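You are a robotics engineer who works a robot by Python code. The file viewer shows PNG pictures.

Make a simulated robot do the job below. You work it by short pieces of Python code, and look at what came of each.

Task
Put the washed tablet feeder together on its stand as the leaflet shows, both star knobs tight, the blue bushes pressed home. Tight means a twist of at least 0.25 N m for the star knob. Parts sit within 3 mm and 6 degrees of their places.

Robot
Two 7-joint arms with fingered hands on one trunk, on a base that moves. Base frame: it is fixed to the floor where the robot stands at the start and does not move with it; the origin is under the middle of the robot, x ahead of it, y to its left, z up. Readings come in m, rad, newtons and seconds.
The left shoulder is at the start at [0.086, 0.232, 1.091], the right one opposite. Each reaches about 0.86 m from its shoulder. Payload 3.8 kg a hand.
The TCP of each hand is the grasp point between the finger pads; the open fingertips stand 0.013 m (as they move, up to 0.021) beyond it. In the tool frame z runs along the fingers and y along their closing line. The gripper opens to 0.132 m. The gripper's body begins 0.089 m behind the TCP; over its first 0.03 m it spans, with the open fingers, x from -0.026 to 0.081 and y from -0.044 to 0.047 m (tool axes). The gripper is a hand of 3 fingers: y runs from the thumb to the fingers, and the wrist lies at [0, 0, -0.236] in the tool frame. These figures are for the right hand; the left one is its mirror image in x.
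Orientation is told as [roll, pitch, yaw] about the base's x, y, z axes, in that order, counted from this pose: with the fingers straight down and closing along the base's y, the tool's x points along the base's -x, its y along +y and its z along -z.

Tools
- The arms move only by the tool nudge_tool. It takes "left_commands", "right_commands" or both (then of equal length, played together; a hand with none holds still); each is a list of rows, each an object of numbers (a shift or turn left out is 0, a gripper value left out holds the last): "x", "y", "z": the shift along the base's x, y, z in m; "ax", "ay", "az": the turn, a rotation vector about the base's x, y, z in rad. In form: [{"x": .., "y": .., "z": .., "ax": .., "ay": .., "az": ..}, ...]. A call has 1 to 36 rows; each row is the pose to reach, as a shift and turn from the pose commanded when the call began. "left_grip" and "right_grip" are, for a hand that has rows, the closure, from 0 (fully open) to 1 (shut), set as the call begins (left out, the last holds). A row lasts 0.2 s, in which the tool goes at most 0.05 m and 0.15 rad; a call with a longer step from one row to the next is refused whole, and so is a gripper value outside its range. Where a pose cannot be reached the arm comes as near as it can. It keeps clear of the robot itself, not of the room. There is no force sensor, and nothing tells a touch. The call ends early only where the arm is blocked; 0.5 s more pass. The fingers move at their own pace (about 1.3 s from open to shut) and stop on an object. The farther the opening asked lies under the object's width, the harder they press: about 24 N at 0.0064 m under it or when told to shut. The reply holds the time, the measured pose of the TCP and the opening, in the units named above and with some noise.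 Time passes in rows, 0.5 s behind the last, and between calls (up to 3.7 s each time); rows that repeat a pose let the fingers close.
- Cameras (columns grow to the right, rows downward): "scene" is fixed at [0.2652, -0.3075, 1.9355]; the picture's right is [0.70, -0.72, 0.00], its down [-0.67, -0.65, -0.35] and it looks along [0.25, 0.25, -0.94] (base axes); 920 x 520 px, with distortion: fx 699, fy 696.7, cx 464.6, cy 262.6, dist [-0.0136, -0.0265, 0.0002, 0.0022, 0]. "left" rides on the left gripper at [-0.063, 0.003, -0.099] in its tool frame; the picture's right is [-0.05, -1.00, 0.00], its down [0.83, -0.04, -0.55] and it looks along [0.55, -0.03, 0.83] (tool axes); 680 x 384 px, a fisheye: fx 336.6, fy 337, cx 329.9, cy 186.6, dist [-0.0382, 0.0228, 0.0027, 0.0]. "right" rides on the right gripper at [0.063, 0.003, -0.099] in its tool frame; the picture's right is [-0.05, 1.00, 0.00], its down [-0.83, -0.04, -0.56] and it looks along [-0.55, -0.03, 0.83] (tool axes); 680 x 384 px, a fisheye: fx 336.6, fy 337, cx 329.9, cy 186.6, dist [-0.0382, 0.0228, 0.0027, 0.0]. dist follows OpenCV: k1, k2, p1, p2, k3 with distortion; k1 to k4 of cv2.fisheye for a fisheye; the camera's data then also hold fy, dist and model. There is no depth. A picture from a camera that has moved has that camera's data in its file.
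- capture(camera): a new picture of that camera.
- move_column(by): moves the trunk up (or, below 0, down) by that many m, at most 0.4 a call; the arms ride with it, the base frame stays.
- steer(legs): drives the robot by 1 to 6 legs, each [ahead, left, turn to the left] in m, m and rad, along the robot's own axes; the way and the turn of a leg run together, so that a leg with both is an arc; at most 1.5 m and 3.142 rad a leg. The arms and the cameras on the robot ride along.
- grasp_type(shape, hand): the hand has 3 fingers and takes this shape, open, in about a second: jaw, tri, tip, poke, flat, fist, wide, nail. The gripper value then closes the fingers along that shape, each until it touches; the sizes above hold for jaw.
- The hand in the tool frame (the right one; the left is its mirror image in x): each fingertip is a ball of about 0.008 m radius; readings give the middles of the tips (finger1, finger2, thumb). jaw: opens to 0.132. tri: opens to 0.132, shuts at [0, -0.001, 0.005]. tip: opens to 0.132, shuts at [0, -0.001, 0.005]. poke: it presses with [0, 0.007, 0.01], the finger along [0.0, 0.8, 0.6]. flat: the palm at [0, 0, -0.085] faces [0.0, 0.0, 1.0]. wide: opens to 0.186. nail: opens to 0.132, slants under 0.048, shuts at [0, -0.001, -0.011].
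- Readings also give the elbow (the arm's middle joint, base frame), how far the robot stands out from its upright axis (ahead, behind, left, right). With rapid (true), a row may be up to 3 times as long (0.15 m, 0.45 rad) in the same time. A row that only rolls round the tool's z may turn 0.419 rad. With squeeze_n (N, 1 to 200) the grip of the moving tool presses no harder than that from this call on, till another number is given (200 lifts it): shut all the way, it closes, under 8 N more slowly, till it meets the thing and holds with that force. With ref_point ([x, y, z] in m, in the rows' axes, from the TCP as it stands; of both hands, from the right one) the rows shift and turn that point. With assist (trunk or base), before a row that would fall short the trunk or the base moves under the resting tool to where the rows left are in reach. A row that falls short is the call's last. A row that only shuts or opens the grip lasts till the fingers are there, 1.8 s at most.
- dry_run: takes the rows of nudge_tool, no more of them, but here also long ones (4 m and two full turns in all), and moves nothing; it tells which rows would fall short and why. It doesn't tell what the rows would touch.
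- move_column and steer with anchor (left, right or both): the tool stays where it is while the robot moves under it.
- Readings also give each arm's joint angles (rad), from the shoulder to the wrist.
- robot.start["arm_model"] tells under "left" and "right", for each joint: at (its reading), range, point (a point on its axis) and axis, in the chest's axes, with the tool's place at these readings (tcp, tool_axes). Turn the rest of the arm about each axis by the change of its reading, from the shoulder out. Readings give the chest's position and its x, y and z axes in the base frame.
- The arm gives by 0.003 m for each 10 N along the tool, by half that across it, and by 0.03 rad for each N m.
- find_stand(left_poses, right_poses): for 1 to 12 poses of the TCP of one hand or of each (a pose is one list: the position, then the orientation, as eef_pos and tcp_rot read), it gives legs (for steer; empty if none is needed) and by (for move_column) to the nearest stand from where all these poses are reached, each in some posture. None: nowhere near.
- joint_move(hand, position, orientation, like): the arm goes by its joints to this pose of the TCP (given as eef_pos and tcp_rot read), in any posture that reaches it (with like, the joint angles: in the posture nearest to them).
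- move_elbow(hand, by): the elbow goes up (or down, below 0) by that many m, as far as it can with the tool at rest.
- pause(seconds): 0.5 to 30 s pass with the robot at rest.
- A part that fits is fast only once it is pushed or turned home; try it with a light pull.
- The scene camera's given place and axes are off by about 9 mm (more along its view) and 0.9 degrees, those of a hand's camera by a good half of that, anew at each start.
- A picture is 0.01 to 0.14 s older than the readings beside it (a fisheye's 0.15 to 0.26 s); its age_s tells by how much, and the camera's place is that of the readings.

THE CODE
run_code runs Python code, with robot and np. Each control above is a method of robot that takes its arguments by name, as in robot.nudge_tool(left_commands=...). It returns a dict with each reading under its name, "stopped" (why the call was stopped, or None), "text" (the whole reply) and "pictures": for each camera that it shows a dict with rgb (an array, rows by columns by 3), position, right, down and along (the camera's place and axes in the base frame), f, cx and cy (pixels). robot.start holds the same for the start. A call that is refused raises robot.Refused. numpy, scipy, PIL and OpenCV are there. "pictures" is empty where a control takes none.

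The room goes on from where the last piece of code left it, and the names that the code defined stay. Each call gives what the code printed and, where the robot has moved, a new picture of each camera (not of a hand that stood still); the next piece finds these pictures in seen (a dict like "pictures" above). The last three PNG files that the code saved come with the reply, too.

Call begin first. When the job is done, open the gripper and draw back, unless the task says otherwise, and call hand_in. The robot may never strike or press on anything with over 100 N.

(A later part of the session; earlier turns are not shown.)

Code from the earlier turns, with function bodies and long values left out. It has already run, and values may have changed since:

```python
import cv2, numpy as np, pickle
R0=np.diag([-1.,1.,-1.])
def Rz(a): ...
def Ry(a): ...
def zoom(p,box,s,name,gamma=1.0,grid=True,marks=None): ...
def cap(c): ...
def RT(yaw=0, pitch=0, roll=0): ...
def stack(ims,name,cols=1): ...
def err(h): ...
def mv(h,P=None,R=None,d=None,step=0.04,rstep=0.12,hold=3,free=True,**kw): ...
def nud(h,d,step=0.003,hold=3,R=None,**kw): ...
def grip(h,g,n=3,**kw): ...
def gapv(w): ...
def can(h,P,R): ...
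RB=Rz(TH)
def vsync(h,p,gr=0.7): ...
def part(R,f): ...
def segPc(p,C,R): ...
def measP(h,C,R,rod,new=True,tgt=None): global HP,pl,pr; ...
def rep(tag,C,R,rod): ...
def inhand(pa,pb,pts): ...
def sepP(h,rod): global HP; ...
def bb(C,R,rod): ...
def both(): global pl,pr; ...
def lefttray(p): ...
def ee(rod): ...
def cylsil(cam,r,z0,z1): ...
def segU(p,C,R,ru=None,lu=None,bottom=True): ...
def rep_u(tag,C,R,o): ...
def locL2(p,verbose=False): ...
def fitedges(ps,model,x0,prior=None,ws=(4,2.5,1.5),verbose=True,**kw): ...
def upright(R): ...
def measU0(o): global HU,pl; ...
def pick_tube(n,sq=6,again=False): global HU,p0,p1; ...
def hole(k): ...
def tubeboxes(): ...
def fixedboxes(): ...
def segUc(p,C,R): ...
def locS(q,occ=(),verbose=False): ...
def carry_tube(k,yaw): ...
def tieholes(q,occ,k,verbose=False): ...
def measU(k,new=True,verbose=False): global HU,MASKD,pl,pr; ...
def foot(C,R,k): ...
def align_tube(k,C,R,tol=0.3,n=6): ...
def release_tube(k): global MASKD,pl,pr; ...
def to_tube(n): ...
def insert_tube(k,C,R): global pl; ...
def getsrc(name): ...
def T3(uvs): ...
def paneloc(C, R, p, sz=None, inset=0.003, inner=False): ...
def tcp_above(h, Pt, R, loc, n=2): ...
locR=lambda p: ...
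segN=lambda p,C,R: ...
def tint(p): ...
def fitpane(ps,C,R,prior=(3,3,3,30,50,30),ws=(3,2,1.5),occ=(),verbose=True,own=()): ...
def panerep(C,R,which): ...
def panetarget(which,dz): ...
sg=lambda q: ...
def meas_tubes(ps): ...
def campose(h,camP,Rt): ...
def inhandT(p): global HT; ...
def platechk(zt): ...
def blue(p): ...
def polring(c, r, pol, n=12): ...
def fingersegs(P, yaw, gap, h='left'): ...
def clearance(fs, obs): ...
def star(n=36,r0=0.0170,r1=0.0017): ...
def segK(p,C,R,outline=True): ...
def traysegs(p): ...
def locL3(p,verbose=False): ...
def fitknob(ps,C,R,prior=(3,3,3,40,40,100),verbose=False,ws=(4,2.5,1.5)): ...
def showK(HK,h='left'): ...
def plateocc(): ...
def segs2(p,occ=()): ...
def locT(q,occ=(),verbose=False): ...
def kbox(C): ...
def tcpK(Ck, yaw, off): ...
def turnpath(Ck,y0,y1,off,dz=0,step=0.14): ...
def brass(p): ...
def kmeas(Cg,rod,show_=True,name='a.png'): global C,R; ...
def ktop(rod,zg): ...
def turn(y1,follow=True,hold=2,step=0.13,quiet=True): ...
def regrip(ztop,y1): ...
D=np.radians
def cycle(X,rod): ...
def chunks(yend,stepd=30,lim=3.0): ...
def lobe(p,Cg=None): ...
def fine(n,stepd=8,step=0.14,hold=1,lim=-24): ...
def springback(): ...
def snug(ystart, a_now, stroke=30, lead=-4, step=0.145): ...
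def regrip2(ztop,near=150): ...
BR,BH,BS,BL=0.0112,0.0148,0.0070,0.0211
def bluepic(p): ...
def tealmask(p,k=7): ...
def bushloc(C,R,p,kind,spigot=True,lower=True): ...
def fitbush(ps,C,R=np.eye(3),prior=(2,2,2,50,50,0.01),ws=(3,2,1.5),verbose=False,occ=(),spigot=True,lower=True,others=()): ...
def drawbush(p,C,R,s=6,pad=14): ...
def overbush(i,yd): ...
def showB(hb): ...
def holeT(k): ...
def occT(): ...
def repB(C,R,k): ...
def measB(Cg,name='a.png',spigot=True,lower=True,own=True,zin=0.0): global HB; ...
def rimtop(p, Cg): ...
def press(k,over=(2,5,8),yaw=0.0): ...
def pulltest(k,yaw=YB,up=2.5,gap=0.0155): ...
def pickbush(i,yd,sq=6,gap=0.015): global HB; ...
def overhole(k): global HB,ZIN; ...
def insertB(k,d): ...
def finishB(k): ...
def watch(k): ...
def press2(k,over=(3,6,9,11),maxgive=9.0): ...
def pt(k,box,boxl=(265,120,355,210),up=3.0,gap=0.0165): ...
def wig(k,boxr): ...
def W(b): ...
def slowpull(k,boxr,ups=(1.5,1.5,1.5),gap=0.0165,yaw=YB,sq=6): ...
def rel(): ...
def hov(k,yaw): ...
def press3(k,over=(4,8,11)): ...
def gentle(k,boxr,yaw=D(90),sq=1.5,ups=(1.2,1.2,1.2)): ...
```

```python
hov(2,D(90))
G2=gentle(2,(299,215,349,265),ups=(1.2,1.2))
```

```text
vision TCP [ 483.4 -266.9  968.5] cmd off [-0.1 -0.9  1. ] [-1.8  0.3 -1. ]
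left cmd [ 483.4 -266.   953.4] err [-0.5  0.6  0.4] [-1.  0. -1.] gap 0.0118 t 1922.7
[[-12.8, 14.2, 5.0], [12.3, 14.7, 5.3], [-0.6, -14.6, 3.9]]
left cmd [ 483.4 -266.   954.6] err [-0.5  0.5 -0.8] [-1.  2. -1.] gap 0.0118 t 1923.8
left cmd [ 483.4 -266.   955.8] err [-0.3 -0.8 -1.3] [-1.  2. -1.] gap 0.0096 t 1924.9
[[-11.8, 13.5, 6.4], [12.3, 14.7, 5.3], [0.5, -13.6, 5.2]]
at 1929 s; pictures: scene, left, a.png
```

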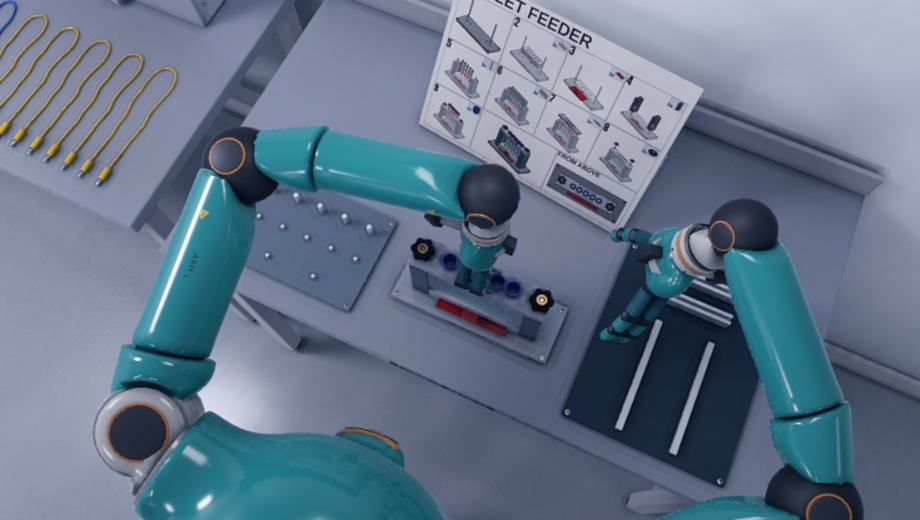

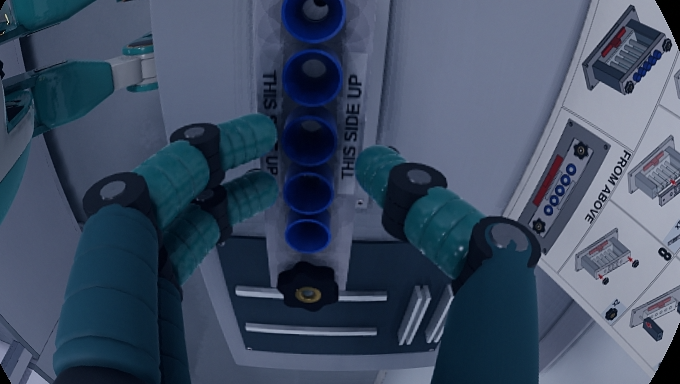

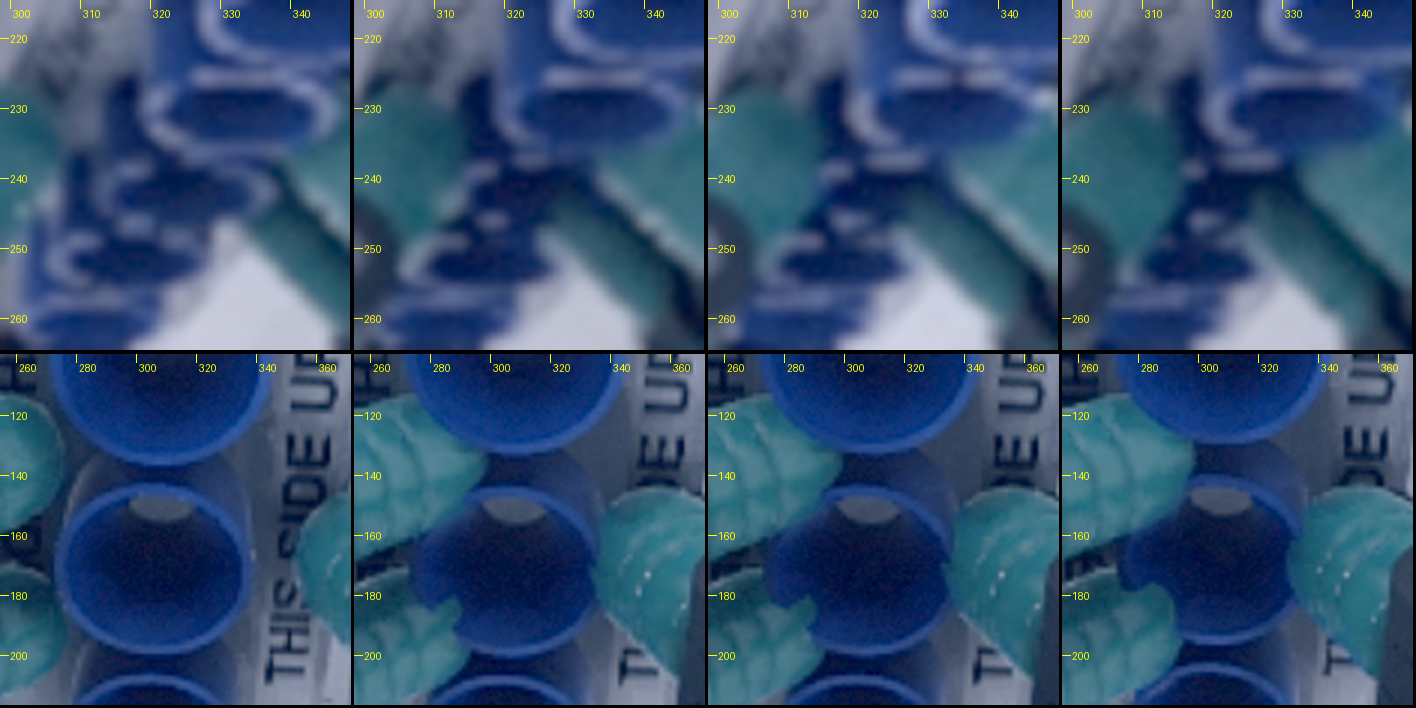

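```python
import cv2
def blue(p):
    a=p['rgb'].astype(np.float32)
    return cv2.GaussianBlur((a[...,2]-a[...,1])/(a.sum(-1)+30),(0,0),0.8)
def ledge(bm,v0,u0,hv=7,side=-1,sr=16):
    # sub-pixel outer edge of a blue rim near column u0, rows v0+-hv
    pr_=bm[v0-hv:v0+hv+1].mean(0); seg=pr_[u0-sr:u0+sr+1]
    g=np.gradient(seg)*(-side); i=int(np.argmax(g[1:-1]))+1
    d=(g[i-1]-g[i+1])/(2*(g[i-1]-2*g[i]+g[i+1]))
    return u0-sr+i+d
def touch(k,boxr,steps=(4.5,1,1,1,0.7),yaw=D(90),name='a.png'):
    Rr=RT(yaw); Ct=holeT(k)+[0,0,BH]; Pg=Ct-RB.T@Rr@np.array([0.0,0.0034,0])+[0,0,0.0008]
    mv('left',Pg+[0,0,0.03],Rr,grip=gapv(0.027),squeeze_n=200,quiet=True)
    mv('left',Pg+[0,0,0.014],Rr,step=0.006,quiet=True)
    q=locT(cap('left'),occT()+[(Ct,np.eye(3),(0.023,0.023,0.015))]); vsync('left',q)
    mv('left',Pg,Rr,step=0.004,free=False,quiet=True)
    dirn=RB.T@Rr@np.array([0,1.0,0]); rs=[];ls=[];tot=0
    for s in steps:
        nud('left',tuple(dirn*s),step=0.0012,quiet=True); tot+=s
        robot.pause(seconds=0.5)
        rs.append(cap('right')); ls.append(cap('left'))
        bm=blue(ls[-1]); du=int(round(tot*2.8))
        own=ledge(bm,168,274+du); 
        up=(ledge(bm,100,272+du),ledge(bm,100,343+du,side=1)) if k<4 else (np.nan,np.nan)
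        dn=(ledge(bm,228,277+du,hv=5),) if k>0 else (np.nan,)
        print(f'  at {tot:.1f}: own left {own:.1f}  +y nb {up[0]:.1f} {up[1]:.1f}  -y nb {dn[0]:.1f}  own-nb {own-np.nanmean([up[0],dn[0]]):.1f}',err('left')[0].round(1))
    nud('left',tuple(-dirn*tot),step=0.002,quiet=True)
    nud('left',(0,0,22),step=0.005,quiet=True)
    stack([zoom(x,boxr,7,None,gamma=0.55) for x in rs]+[zoom(x,(270,85,410,255),2.5 if False else 2,None,gamma=0.55) for x in ls],name,len(rs))
    return rs,ls
hov(3,D(90))
T3=touch(3,(293,225,343,275))
```

```text
vision TCP [ 483.  -240.6  967.1] cmd off [-0.3  0.  -0.6] [2.4 0.6 0.6]
  at 4.5: own left 287.1  +y nb 285.1 358.4  -y nb 287.9  own-nb 0.6 [-0.4  1.2 -1. ]
  at 5.5: own left 289.3  +y nb 287.7 361.3  -y nb 290.4  own-nb 0.3 [ 0.2  0.6 -0.2]
  at 6.5: own left 290.7  +y nb 290.6 365.0  -y nb 292.8  own-nb -1.0 [-0.5 -0.8  0.2]
  at 7.5: own left 290.6  +y nb 290.7 364.8  -y nb 292.5  own-nb -1.0 [ 0.6 -0.8  0.1]
  at 8.2: own left 292.0  +y nb 295.2 368.6  -y nb 296.2  own-nb -3.7 [ 0.5  0.4 -2.1]
at 1945 s; pictures: scene, left, a.png
```

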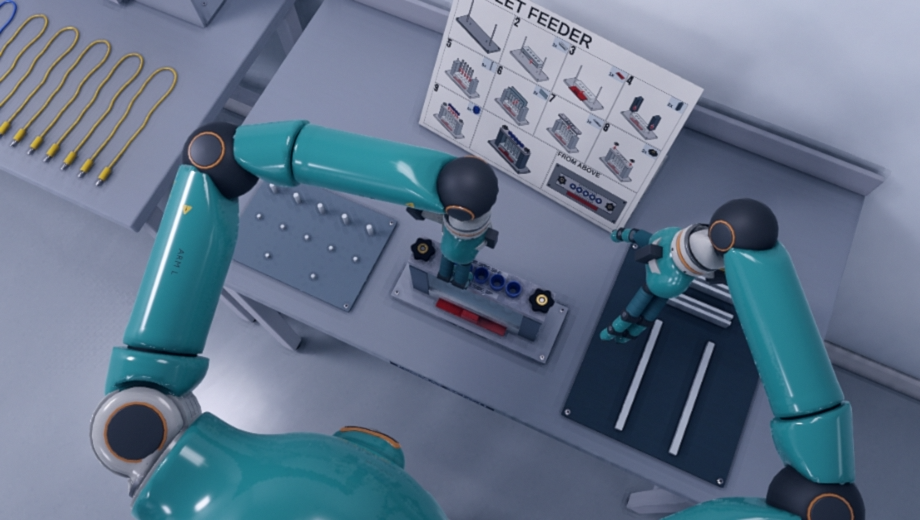

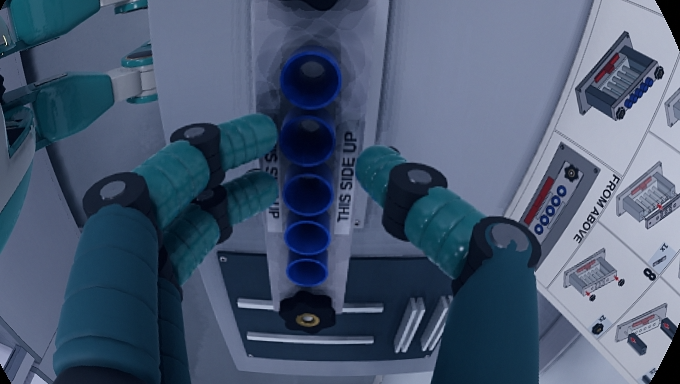

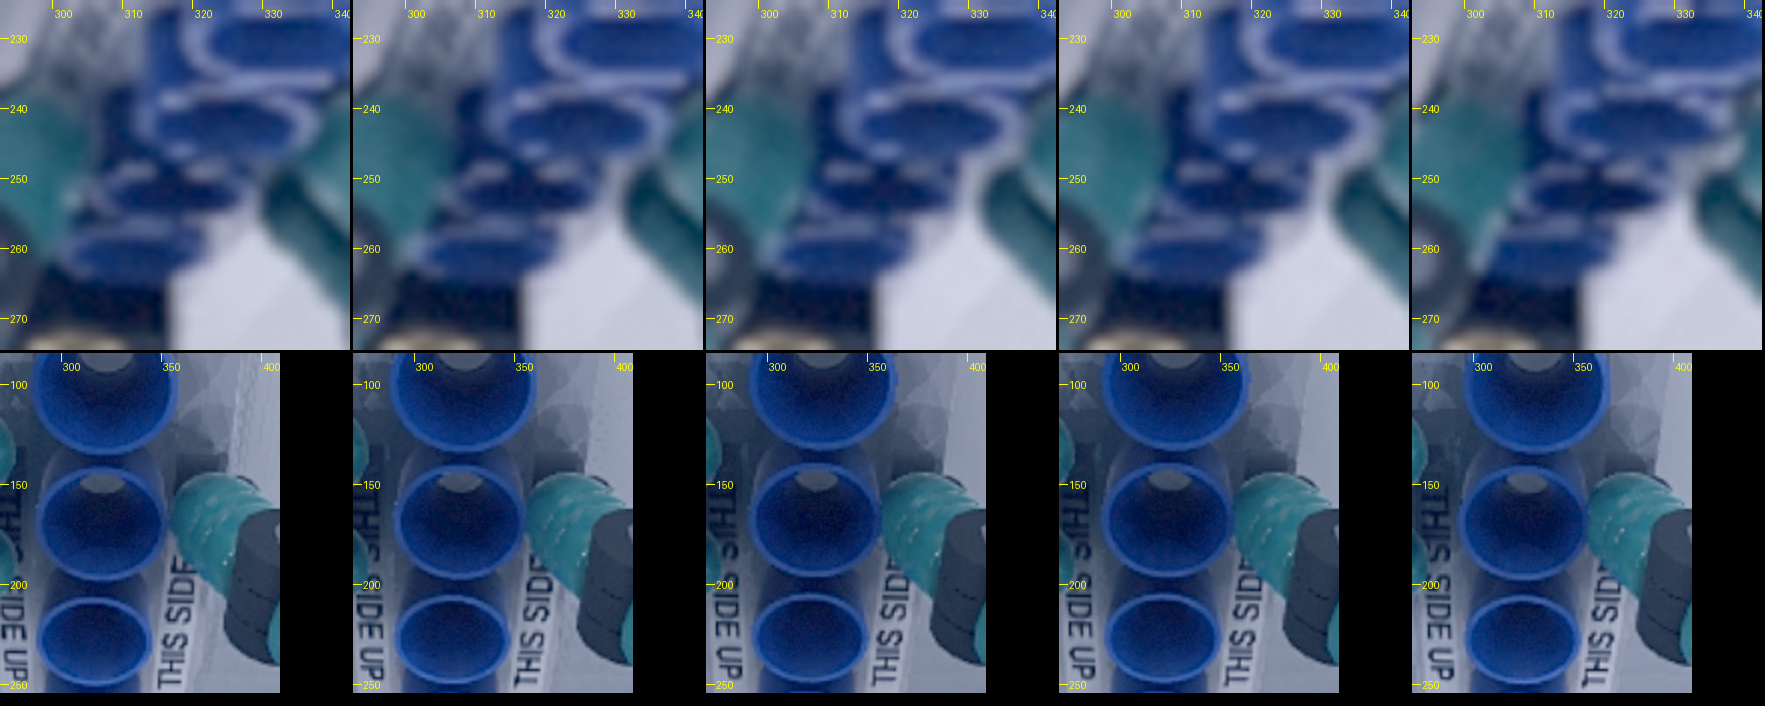

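```python
hov(3,D(90)); hov(3,0.0)
grip('left',1.0,n=9,squeeze_n=200,quiet=True)
ims,pl_=press3(3,over=(4,8,10))
hov(3,0.0); hov(3,D(90))
T3=touch(3,(293,225,343,275))
```

```text
vision TCP [ 481.1 -243.5  978.5] cmd off [ 0.7 -0.6 -0.1] [ 0.4  2.1 -1.1]
e0 [-0.8  1.  -1.7]
  over 4 give 5.8 ~N 19 [0.5 2.7 4.1] [ 1. -9.  2.] [[-11.8, 2.0, 4.3], [11.6, 3.6, 4.0], [0.0, -0.7, 2.2]]
  over 8 give 8.5 ~N 28 [-1.5  2.5  6.8] [ 1. -9.  2.] [[-12.8, 1.4, 2.6], [12.2, 1.8, 2.6], [0.0, -0.7, 2.2]]
  over 10 give 10.3 ~N 34 [-1.5  2.6  8.6] [  1. -10.   2.] [[-12.8, 1.4, 2.6], [12.2, 1.8, 2.6], [0.0, -0.7, 2.2]]
  vision TCP [ 483.6 -240.   967. ] cmd off [ 0.4  0.3 -0.9] [ 1.6 -0.6  1.5]
  at 4.5: own left 288.1  +y nb 287.6 361.1  -y nb 290.1  own-nb -0.8 [-0.9 -0.5  0.1]
  at 5.5: own left 291.5  +y nb 291.8 364.5  -y nb 293.2  own-nb -1.0 [-0.6  1.6 -0.2]
  at 6.5: own left 291.6  +y nb 291.9 364.6  -y nb 293.3  own-nb -1.0 [ 0.4  1.6 -0.2]
  at 7.5: own left 293.6  +y nb 294.1 367.3  -y nb 295.2  own-nb -1.1 [ 0.3 -0.1  0.1]
  at 8.2: own left 296.0  +y nb 296.8 369.9  -y nb 297.0  own-nb -0.9 [-0.7  0.5 -0.5]
at 1986 s; pictures: scene, a.png
```

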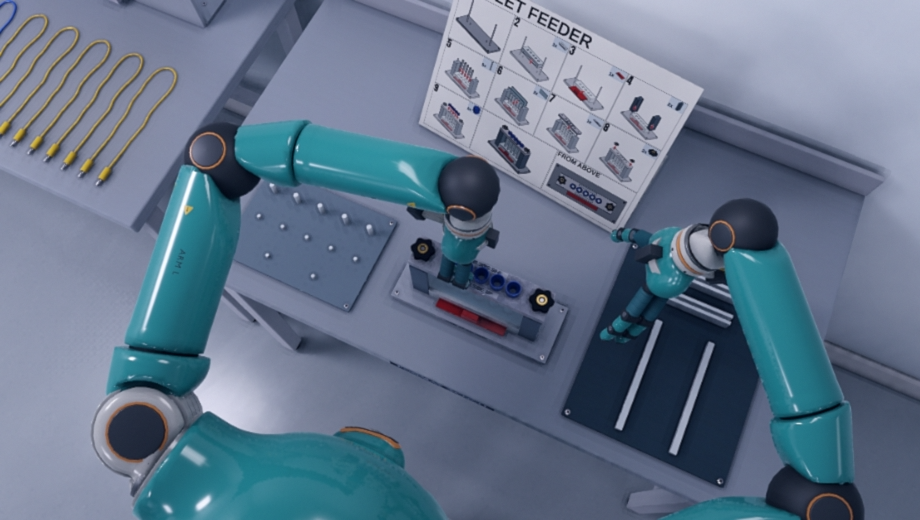

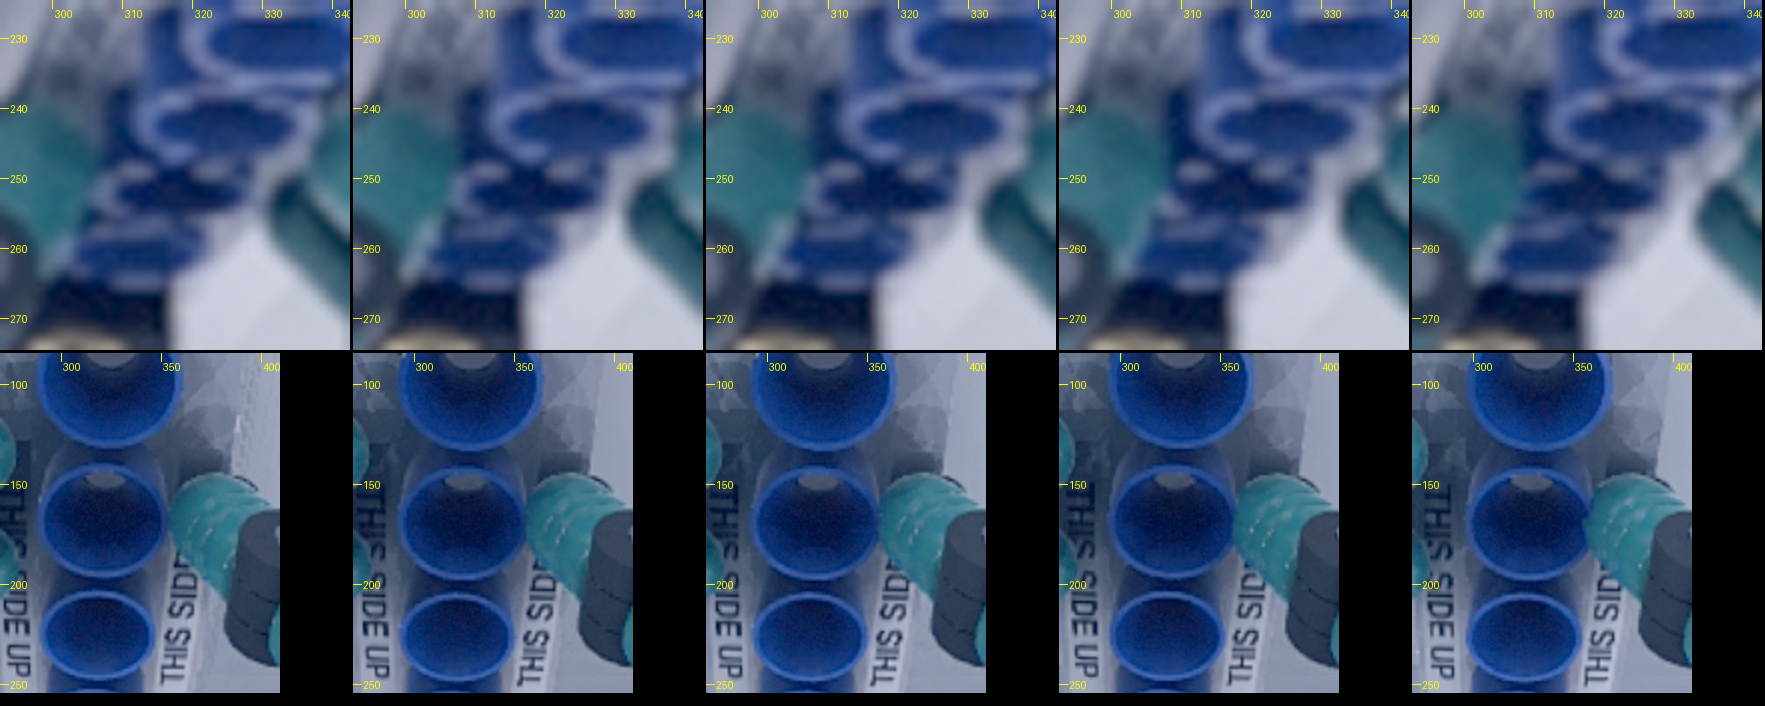

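```python
TT={}
out=[]
for k,box in ((4,(288,230,338,280)),(2,(299,215,349,265)),(1,(307,203,357,253)),(0,(318,185,368,235))):
    print('k',k); hov(k,D(90))
    TT[k]=touch(k,box,name='b.png')
    out+=[zoom(x,(270,85,410,255),2,None,gamma=0.55) for x in TT[k][1]]
stack(out,'a.png',5)
```

```text
k 4
  vision TCP [ 484.1 -215.4  968.6] cmd off [ 0.4 -1.   0.6] [ 1.7 -1.8 -4.9]
  at 4.5: own left 287.0  +y nb nan nan  -y nb 289.0  own-nb -2.0 [ 0.7  0.5 -0.5]
  at 5.5: own left 289.1  +y nb nan nan  -y nb 291.0  own-nb -1.8 [-0.3  1.9 -1.4]
  at 6.5: own left 292.2  +y nb nan nan  -y nb 293.8  own-nb -1.6 [-1.3 -1.6 -0.8]
  at 7.5: own left 294.8  +y nb nan nan  -y nb 295.6  own-nb -0.9 [1.  1.9 0.4]
  at 8.2: own left 294.5  +y nb nan nan  -y nb 295.7  own-nb -1.2 [1.7 1.5 0.5]
k 2
  vision TCP [ 483.6 -266.1  968.5] cmd off [0.1 0.3 0.5] [-3.5  1.2  0.4]
  at 4.5: own left 287.0  +y nb 283.1 356.7  -y nb 287.3  own-nb 1.8 [ 0.8 -1.3 -0.9]
  at 5.5: own left 288.1  +y nb 287.1 361.1  -y nb 290.4  own-nb -0.7 [ 0.5 -0.3 -1.4]
  at 6.5: own left 289.5  +y nb 290.0 364.0  -y nb 292.4  own-nb -1.7 [ 0.1 -0.9 -0.2]
  at 7.5: own left 290.9  +y nb 291.1 365.0  -y nb 293.1  own-nb -1.2 [ 1.3  0.5 -1.1]
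  at 8.2: own left 293.8  +y nb 293.9 368.5  -y nb 295.2  own-nb -0.8 [-0.1  1.2 -1.2]
k 1
  vision TCP [ 484.  -292.8  967.5] cmd off [ 0.7 -0.4 -0.4] [-4.1  1.5  1.1]
  at 4.5: own left 289.9  +y nb 285.5 358.5  -y nb 288.8  own-nb 2.7 [-0.3  0.6  1.3]
  at 5.5: own left 288.3  +y nb 288.2 361.3  -y nb 291.0  own-nb -1.3 [-0.2 -0.1  1.8]
  at 6.5: own left 291.4  +y nb 291.8 364.2  -y nb 293.3  own-nb -1.2 [-1.2  0.5  0.1]
  at 7.5: own left 298.2  +y nb 295.0 368.0  -y nb 296.2  own-nb 2.6 [-0.1 -0.2  0.6]
  at 8.2: own left 299.8  +y nb 296.8 369.9  -y nb 297.7  own-nb 2.5 [-1.7  0.1 -0.3]
k 0
  vision TCP [ 483.2 -318.4  968. ] cmd off [ 0.1  0.1 -0.1] [ 3.3 -2.5 -0.3]
  at 4.5: own left 288.7  +y nb 284.1 357.7  -y nb nan  own-nb 4.6 [-0.4 -1.1 -0.5]
  at 5.5: own left 288.1  +y nb 288.0 362.1  -y nb nan  own-nb 0.1 [-1.1 -1.5  0.1]
  at 6.5: own left 291.9  +y nb 292.2 365.6  -y nb nan  own-nb -0.4 [-0.3 -0.  -0.1]
  at 7.5: own left 294.0  +y nb 293.9 367.2  -y nb nan  own-nb 0.1 [ 0.2 -0.3 -0. ]
  at 8.2: own left 295.4  +y nb 296.5 369.9  -y nb nan  own-nb -1.1 [ 0.   0.1 -0. ]
at 2050 s; pictures: scene, left, b.png, a.png
```

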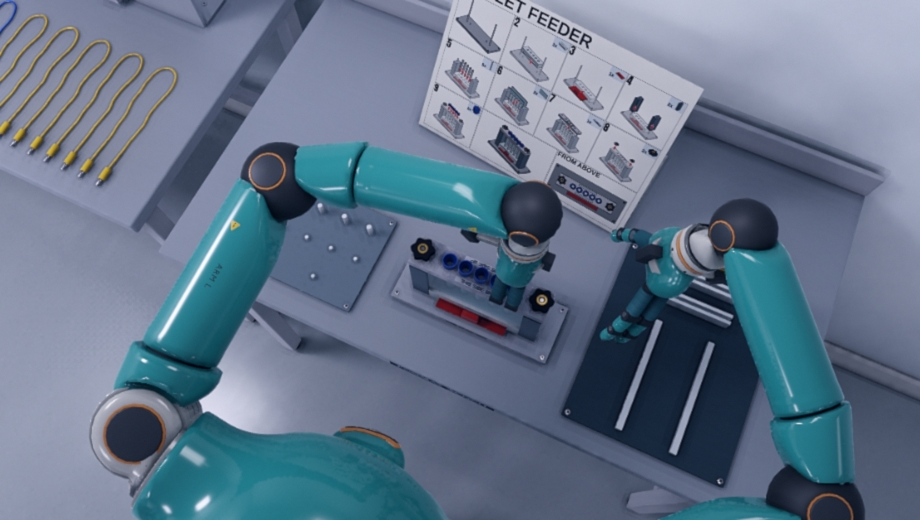

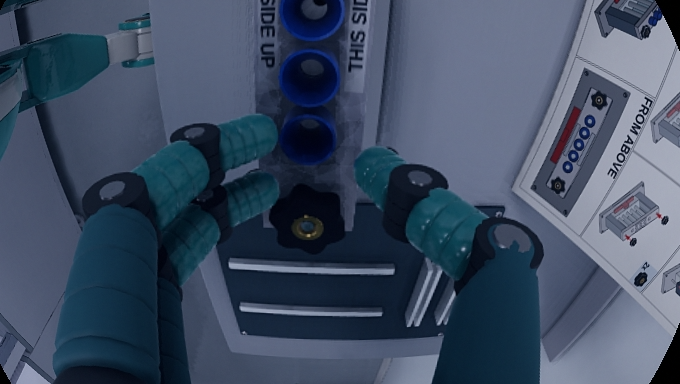

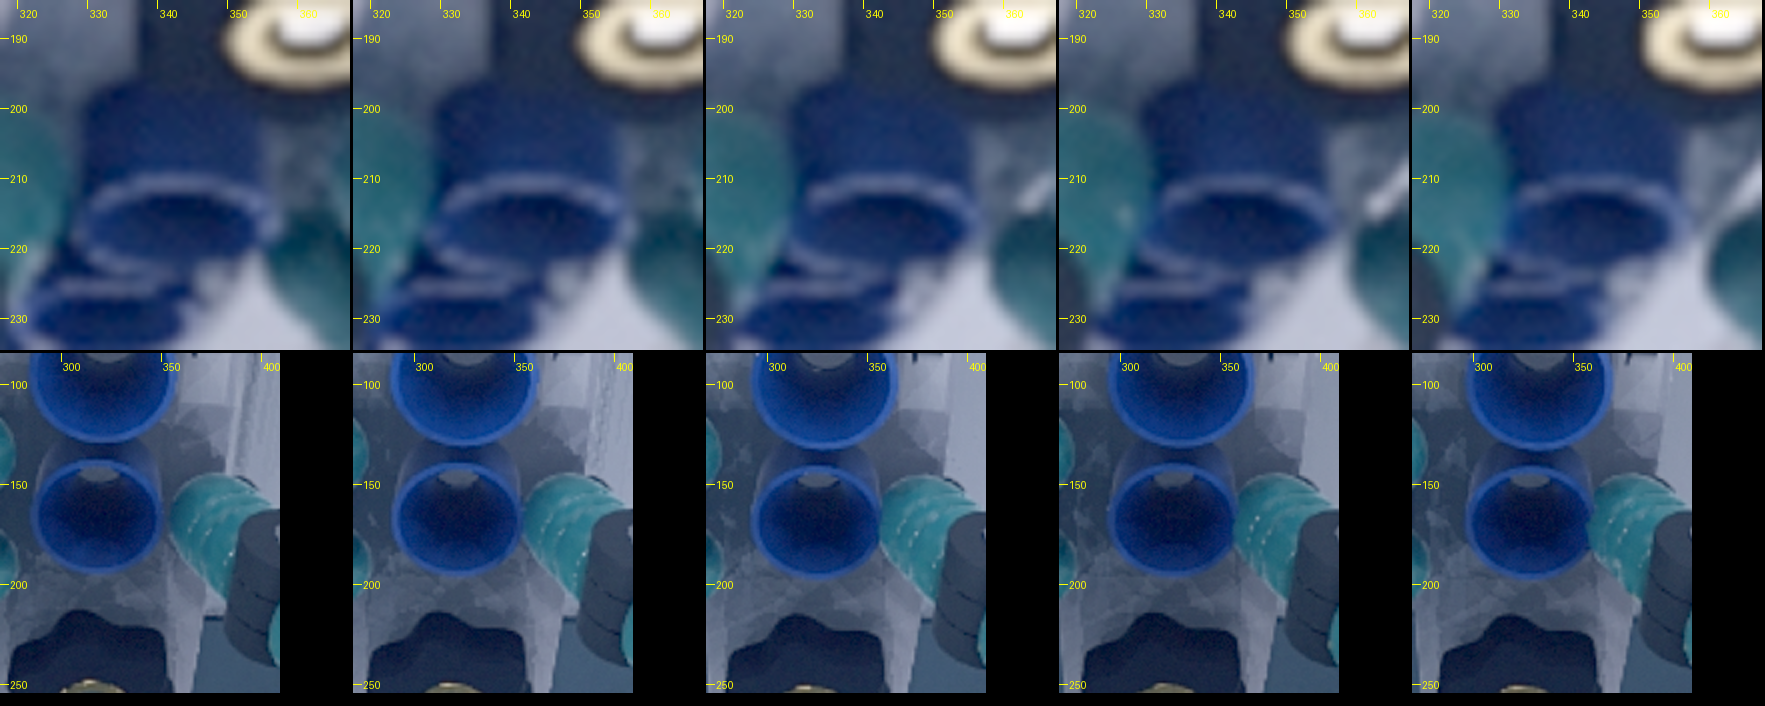

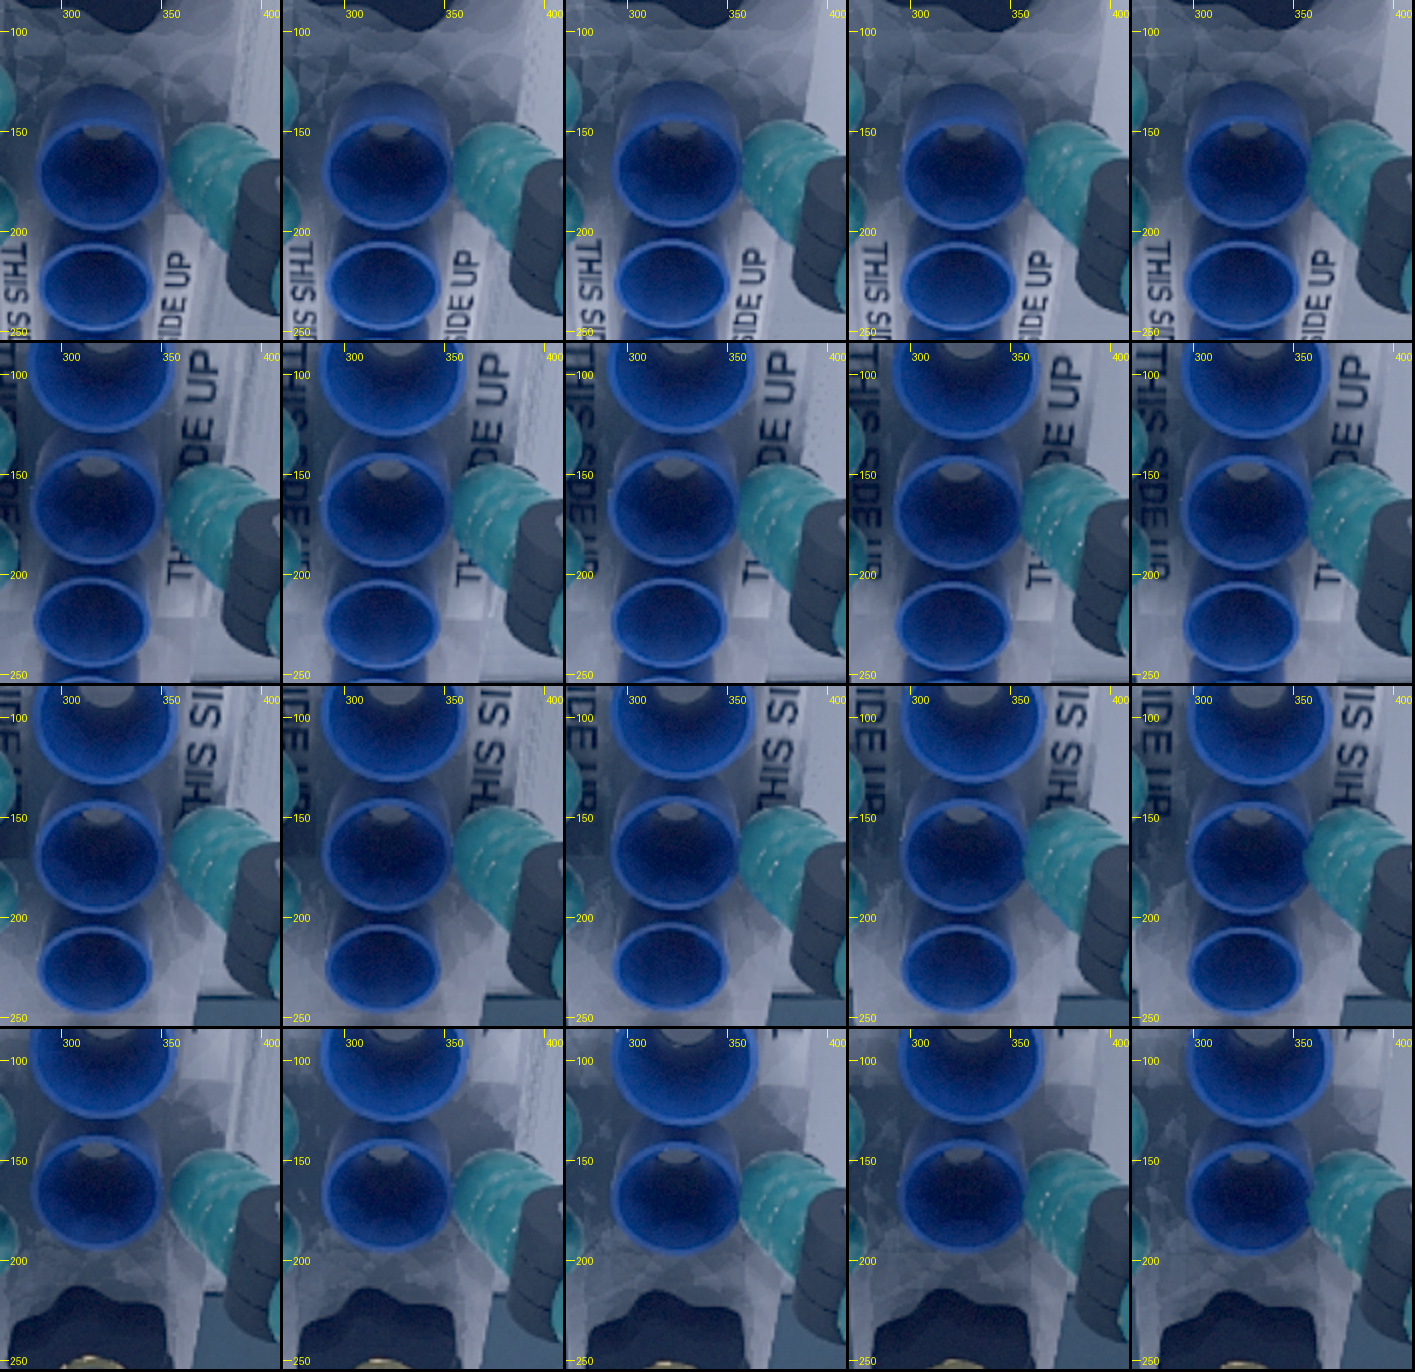

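```python
def bl2(p):
    a=p['rgb'].astype(np.float32)
    return cv2.GaussianBlur(a[...,2]-0.5*a[...,1]-0.7*a[...,0],(0,0),0.7)
def trk(a,b,box,sr=9):
    x0,y0,x1,y1=box
    t=a[y0:y1,x0:x1]; s=b[y0-5:y1+5,x0-3:x1+sr+3]
    m=cv2.matchTemplate(s,t,cv2.TM_CCOEFF_NORMED); j,i=np.unravel_index(m.argmax(),m.shape)
    di=0
    if 0<i<m.shape[1]-1: di=(m[j,i-1]-m[j,i+1])/(2*(m[j,i-1]-2*m[j,i]+m[j,i+1]))
    return i+di-3
TT[3]=T3
for k in range(5):
    L=[bl2(x) for x in TT[k][1]]; row=[]
    for b in L[1:]:
        own=trk(L[0],b,(283,146,325,194),12)
        nb=[]
        if k<4: nb.append(trk(L[0],b,(281,85,325,126),12)*32.5/36)
        if k>0: nb.append(trk(L[0],b,(284,208,325,246),12)*32.5/28.5)
        row.append((round(float(own),1),round(float(own-np.mean(nb)),1)))
    print(k,row)
```

```text
0 [(3.4, 0.1), (6.8, -0.2), (8.4, -0.5), (10.5, -0.5)]
1 [(2.6, -0.0), (5.1, -0.1), (8.1, -0.3), (9.6, -0.4)]
2 [(3.5, -0.3), (5.7, -0.7), (6.8, -0.4), (9.2, -0.6)]
3 [(3.5, -0.2), (3.6, -0.1), (5.7, -0.2), (7.8, -0.4)]
4 [(2.4, -0.1), (5.5, -0.3), (7.4, -0.4), (7.4, -0.5)]
at 2050 s; pictures: none, as the robot has not moved
```

```python
mv('left',(0.48,-0.318,1.05),None,quiet=True)
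mv('left',(0.42,-0.02,1.06),RT(D(20)),grip=0.0)
Rv=RB@Rz(0.9)@Ry(-0.5)@R0
print(can('right',(0.40,-0.33,1.03),Rv))
mv('right',(0.50,-0.45,1.06),None,quiet=True)
mv('right',(0.40,-0.36,1.04),Rv)
p=cap('right'); s=cap('scene')
stack([zoom(p,(100,0,600,384),2,None,gamma=0.7),zoom(s,(370,215,590,375),4,None,gamma=0.7)],'a.png',2)
```

```text
left cmd [ 420.4  -19.6 1059.6] err [ 2.   1.8 -2. ] [-2.  3.  2.] gap 0.1319 t 2053.7
True
right cmd [ 400.  -360.1 1039.9] err [ 0.2 -0.3 -0.6] [-3.  4. -1.] gap 0.1317 t 2057.3
at 2057 s; pictures: scene, right, left
```

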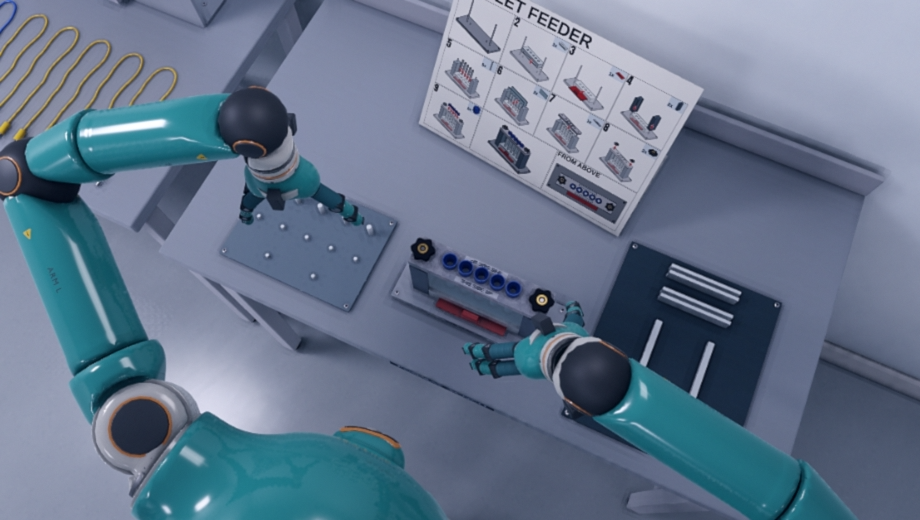

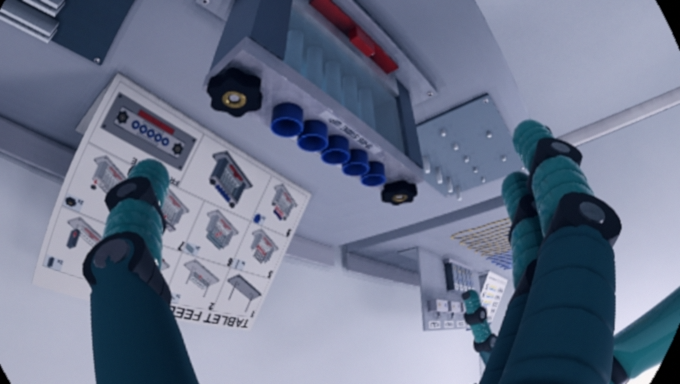

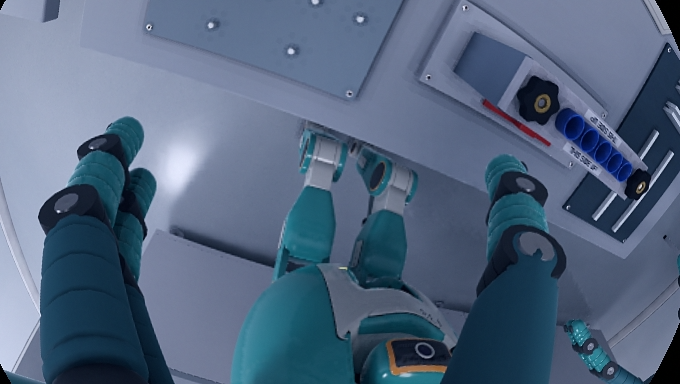

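```python
from PIL import Image
im=Image.fromarray(p['rgb']).rotate(180).crop((220,160,620,384)).resize((1600,896),Image.LANCZOS)
a=(np.array(im)/255.)**0.75
Image.fromarray((a*255).astype(np.uint8)).save('b.png')
mv('right',(0.40,-0.55,1.07),RB@Rz(0.5)@Ry(-0.2)@R0,grip=0.0)
s=cap('scene')
stack([zoom(s,(375,220,585,375),5,None,gamma=0.75),zoom(s,(480,115,640,235),5,None,gamma=0.9)],'a.png',2)
```

```text
right cmd [ 399.8 -549.8 1070. ] err [-1.1  1.1  0. ] [ 1.  2. -0.] gap 0.1317 t 2059.0
at 2059 s; pictures: scene, right, b.png
```

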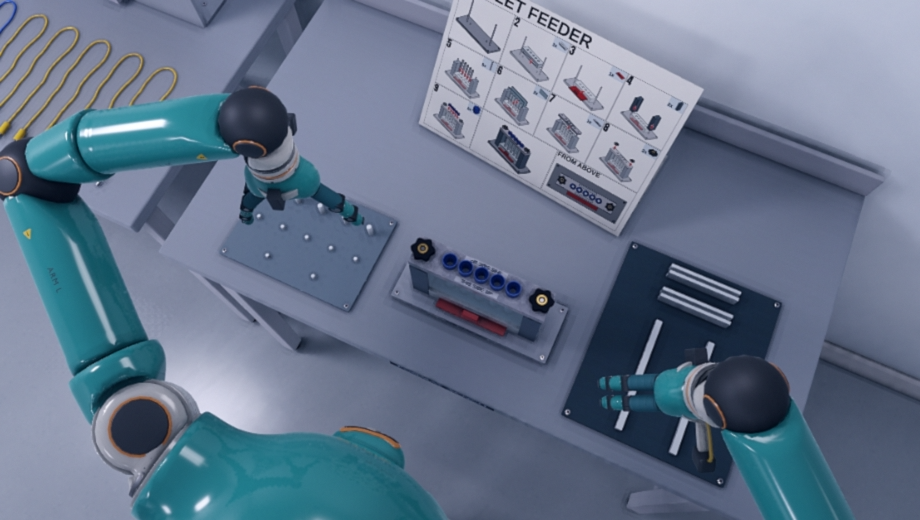

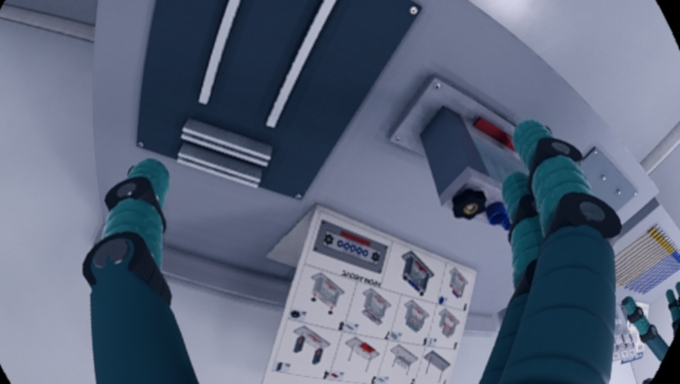

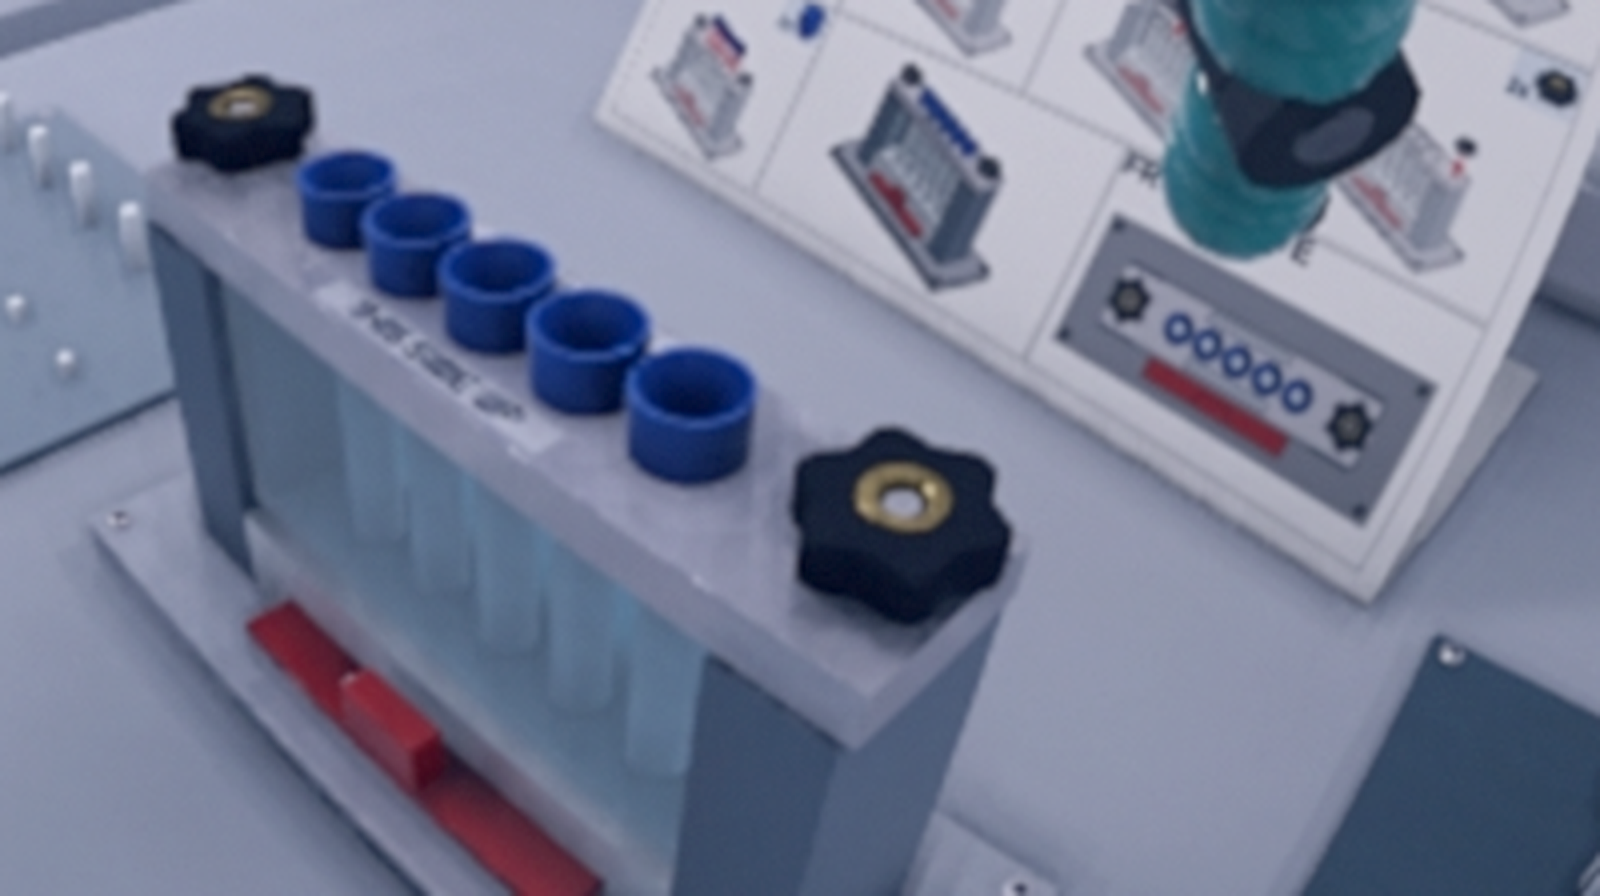

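```python
s=cap('scene')
stack([zoom(s,(380,225,580,375),5,None,gamma=0.75),zoom(s,(535,145,635,235),8,None,gamma=0.9)],'a.png',2)
old=[(n,v.get('age_s')) for n,v in globals().items() if isinstance(v,dict) and 'rgb' in v and v['rgb'].shape[1]==920]
print(old)
def redc(pp):
    a=pp['rgb'][285:345,420:520].astype(float); m=(a[...,0]>1.5*a[...,1])&(a[...,0]>60)
    ys,xs=np.nonzero(m); return (len(xs),round(xs.mean()+420,1),round(ys.mean()+285,1)) if len(xs) else None
for n,_ in old: print(n,redc(globals()[n]))
```

```text
[('sc', 0.109), ('s', 0.064)]
sc None
s (485, np.float64(470.1), np.float64(317.5))
at 2059 s; pictures: none, as the robot has not moved
```

```python
stack([zoom(s,(380,225,580,375),5,None,gamma=0.75),zoom(s,(535,145,635,235),8,None,gamma=0.9)],'a.png',1)
```

```text
at 2059 s; pictures: a.png
```

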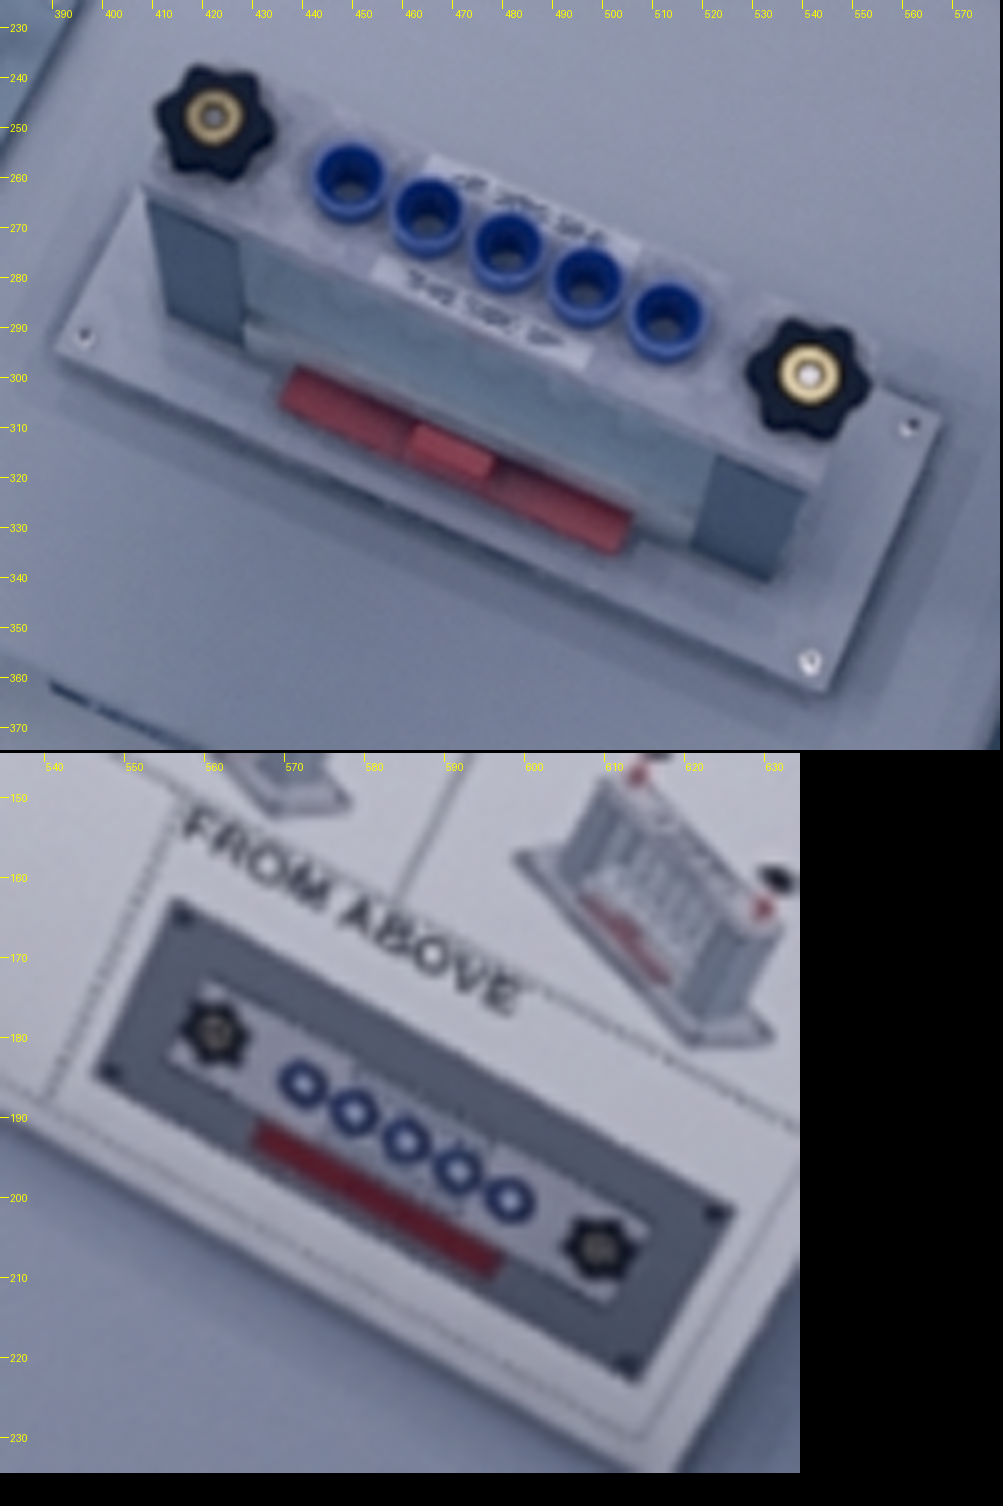

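Request:
hand_in()

```text
Handed in.
```

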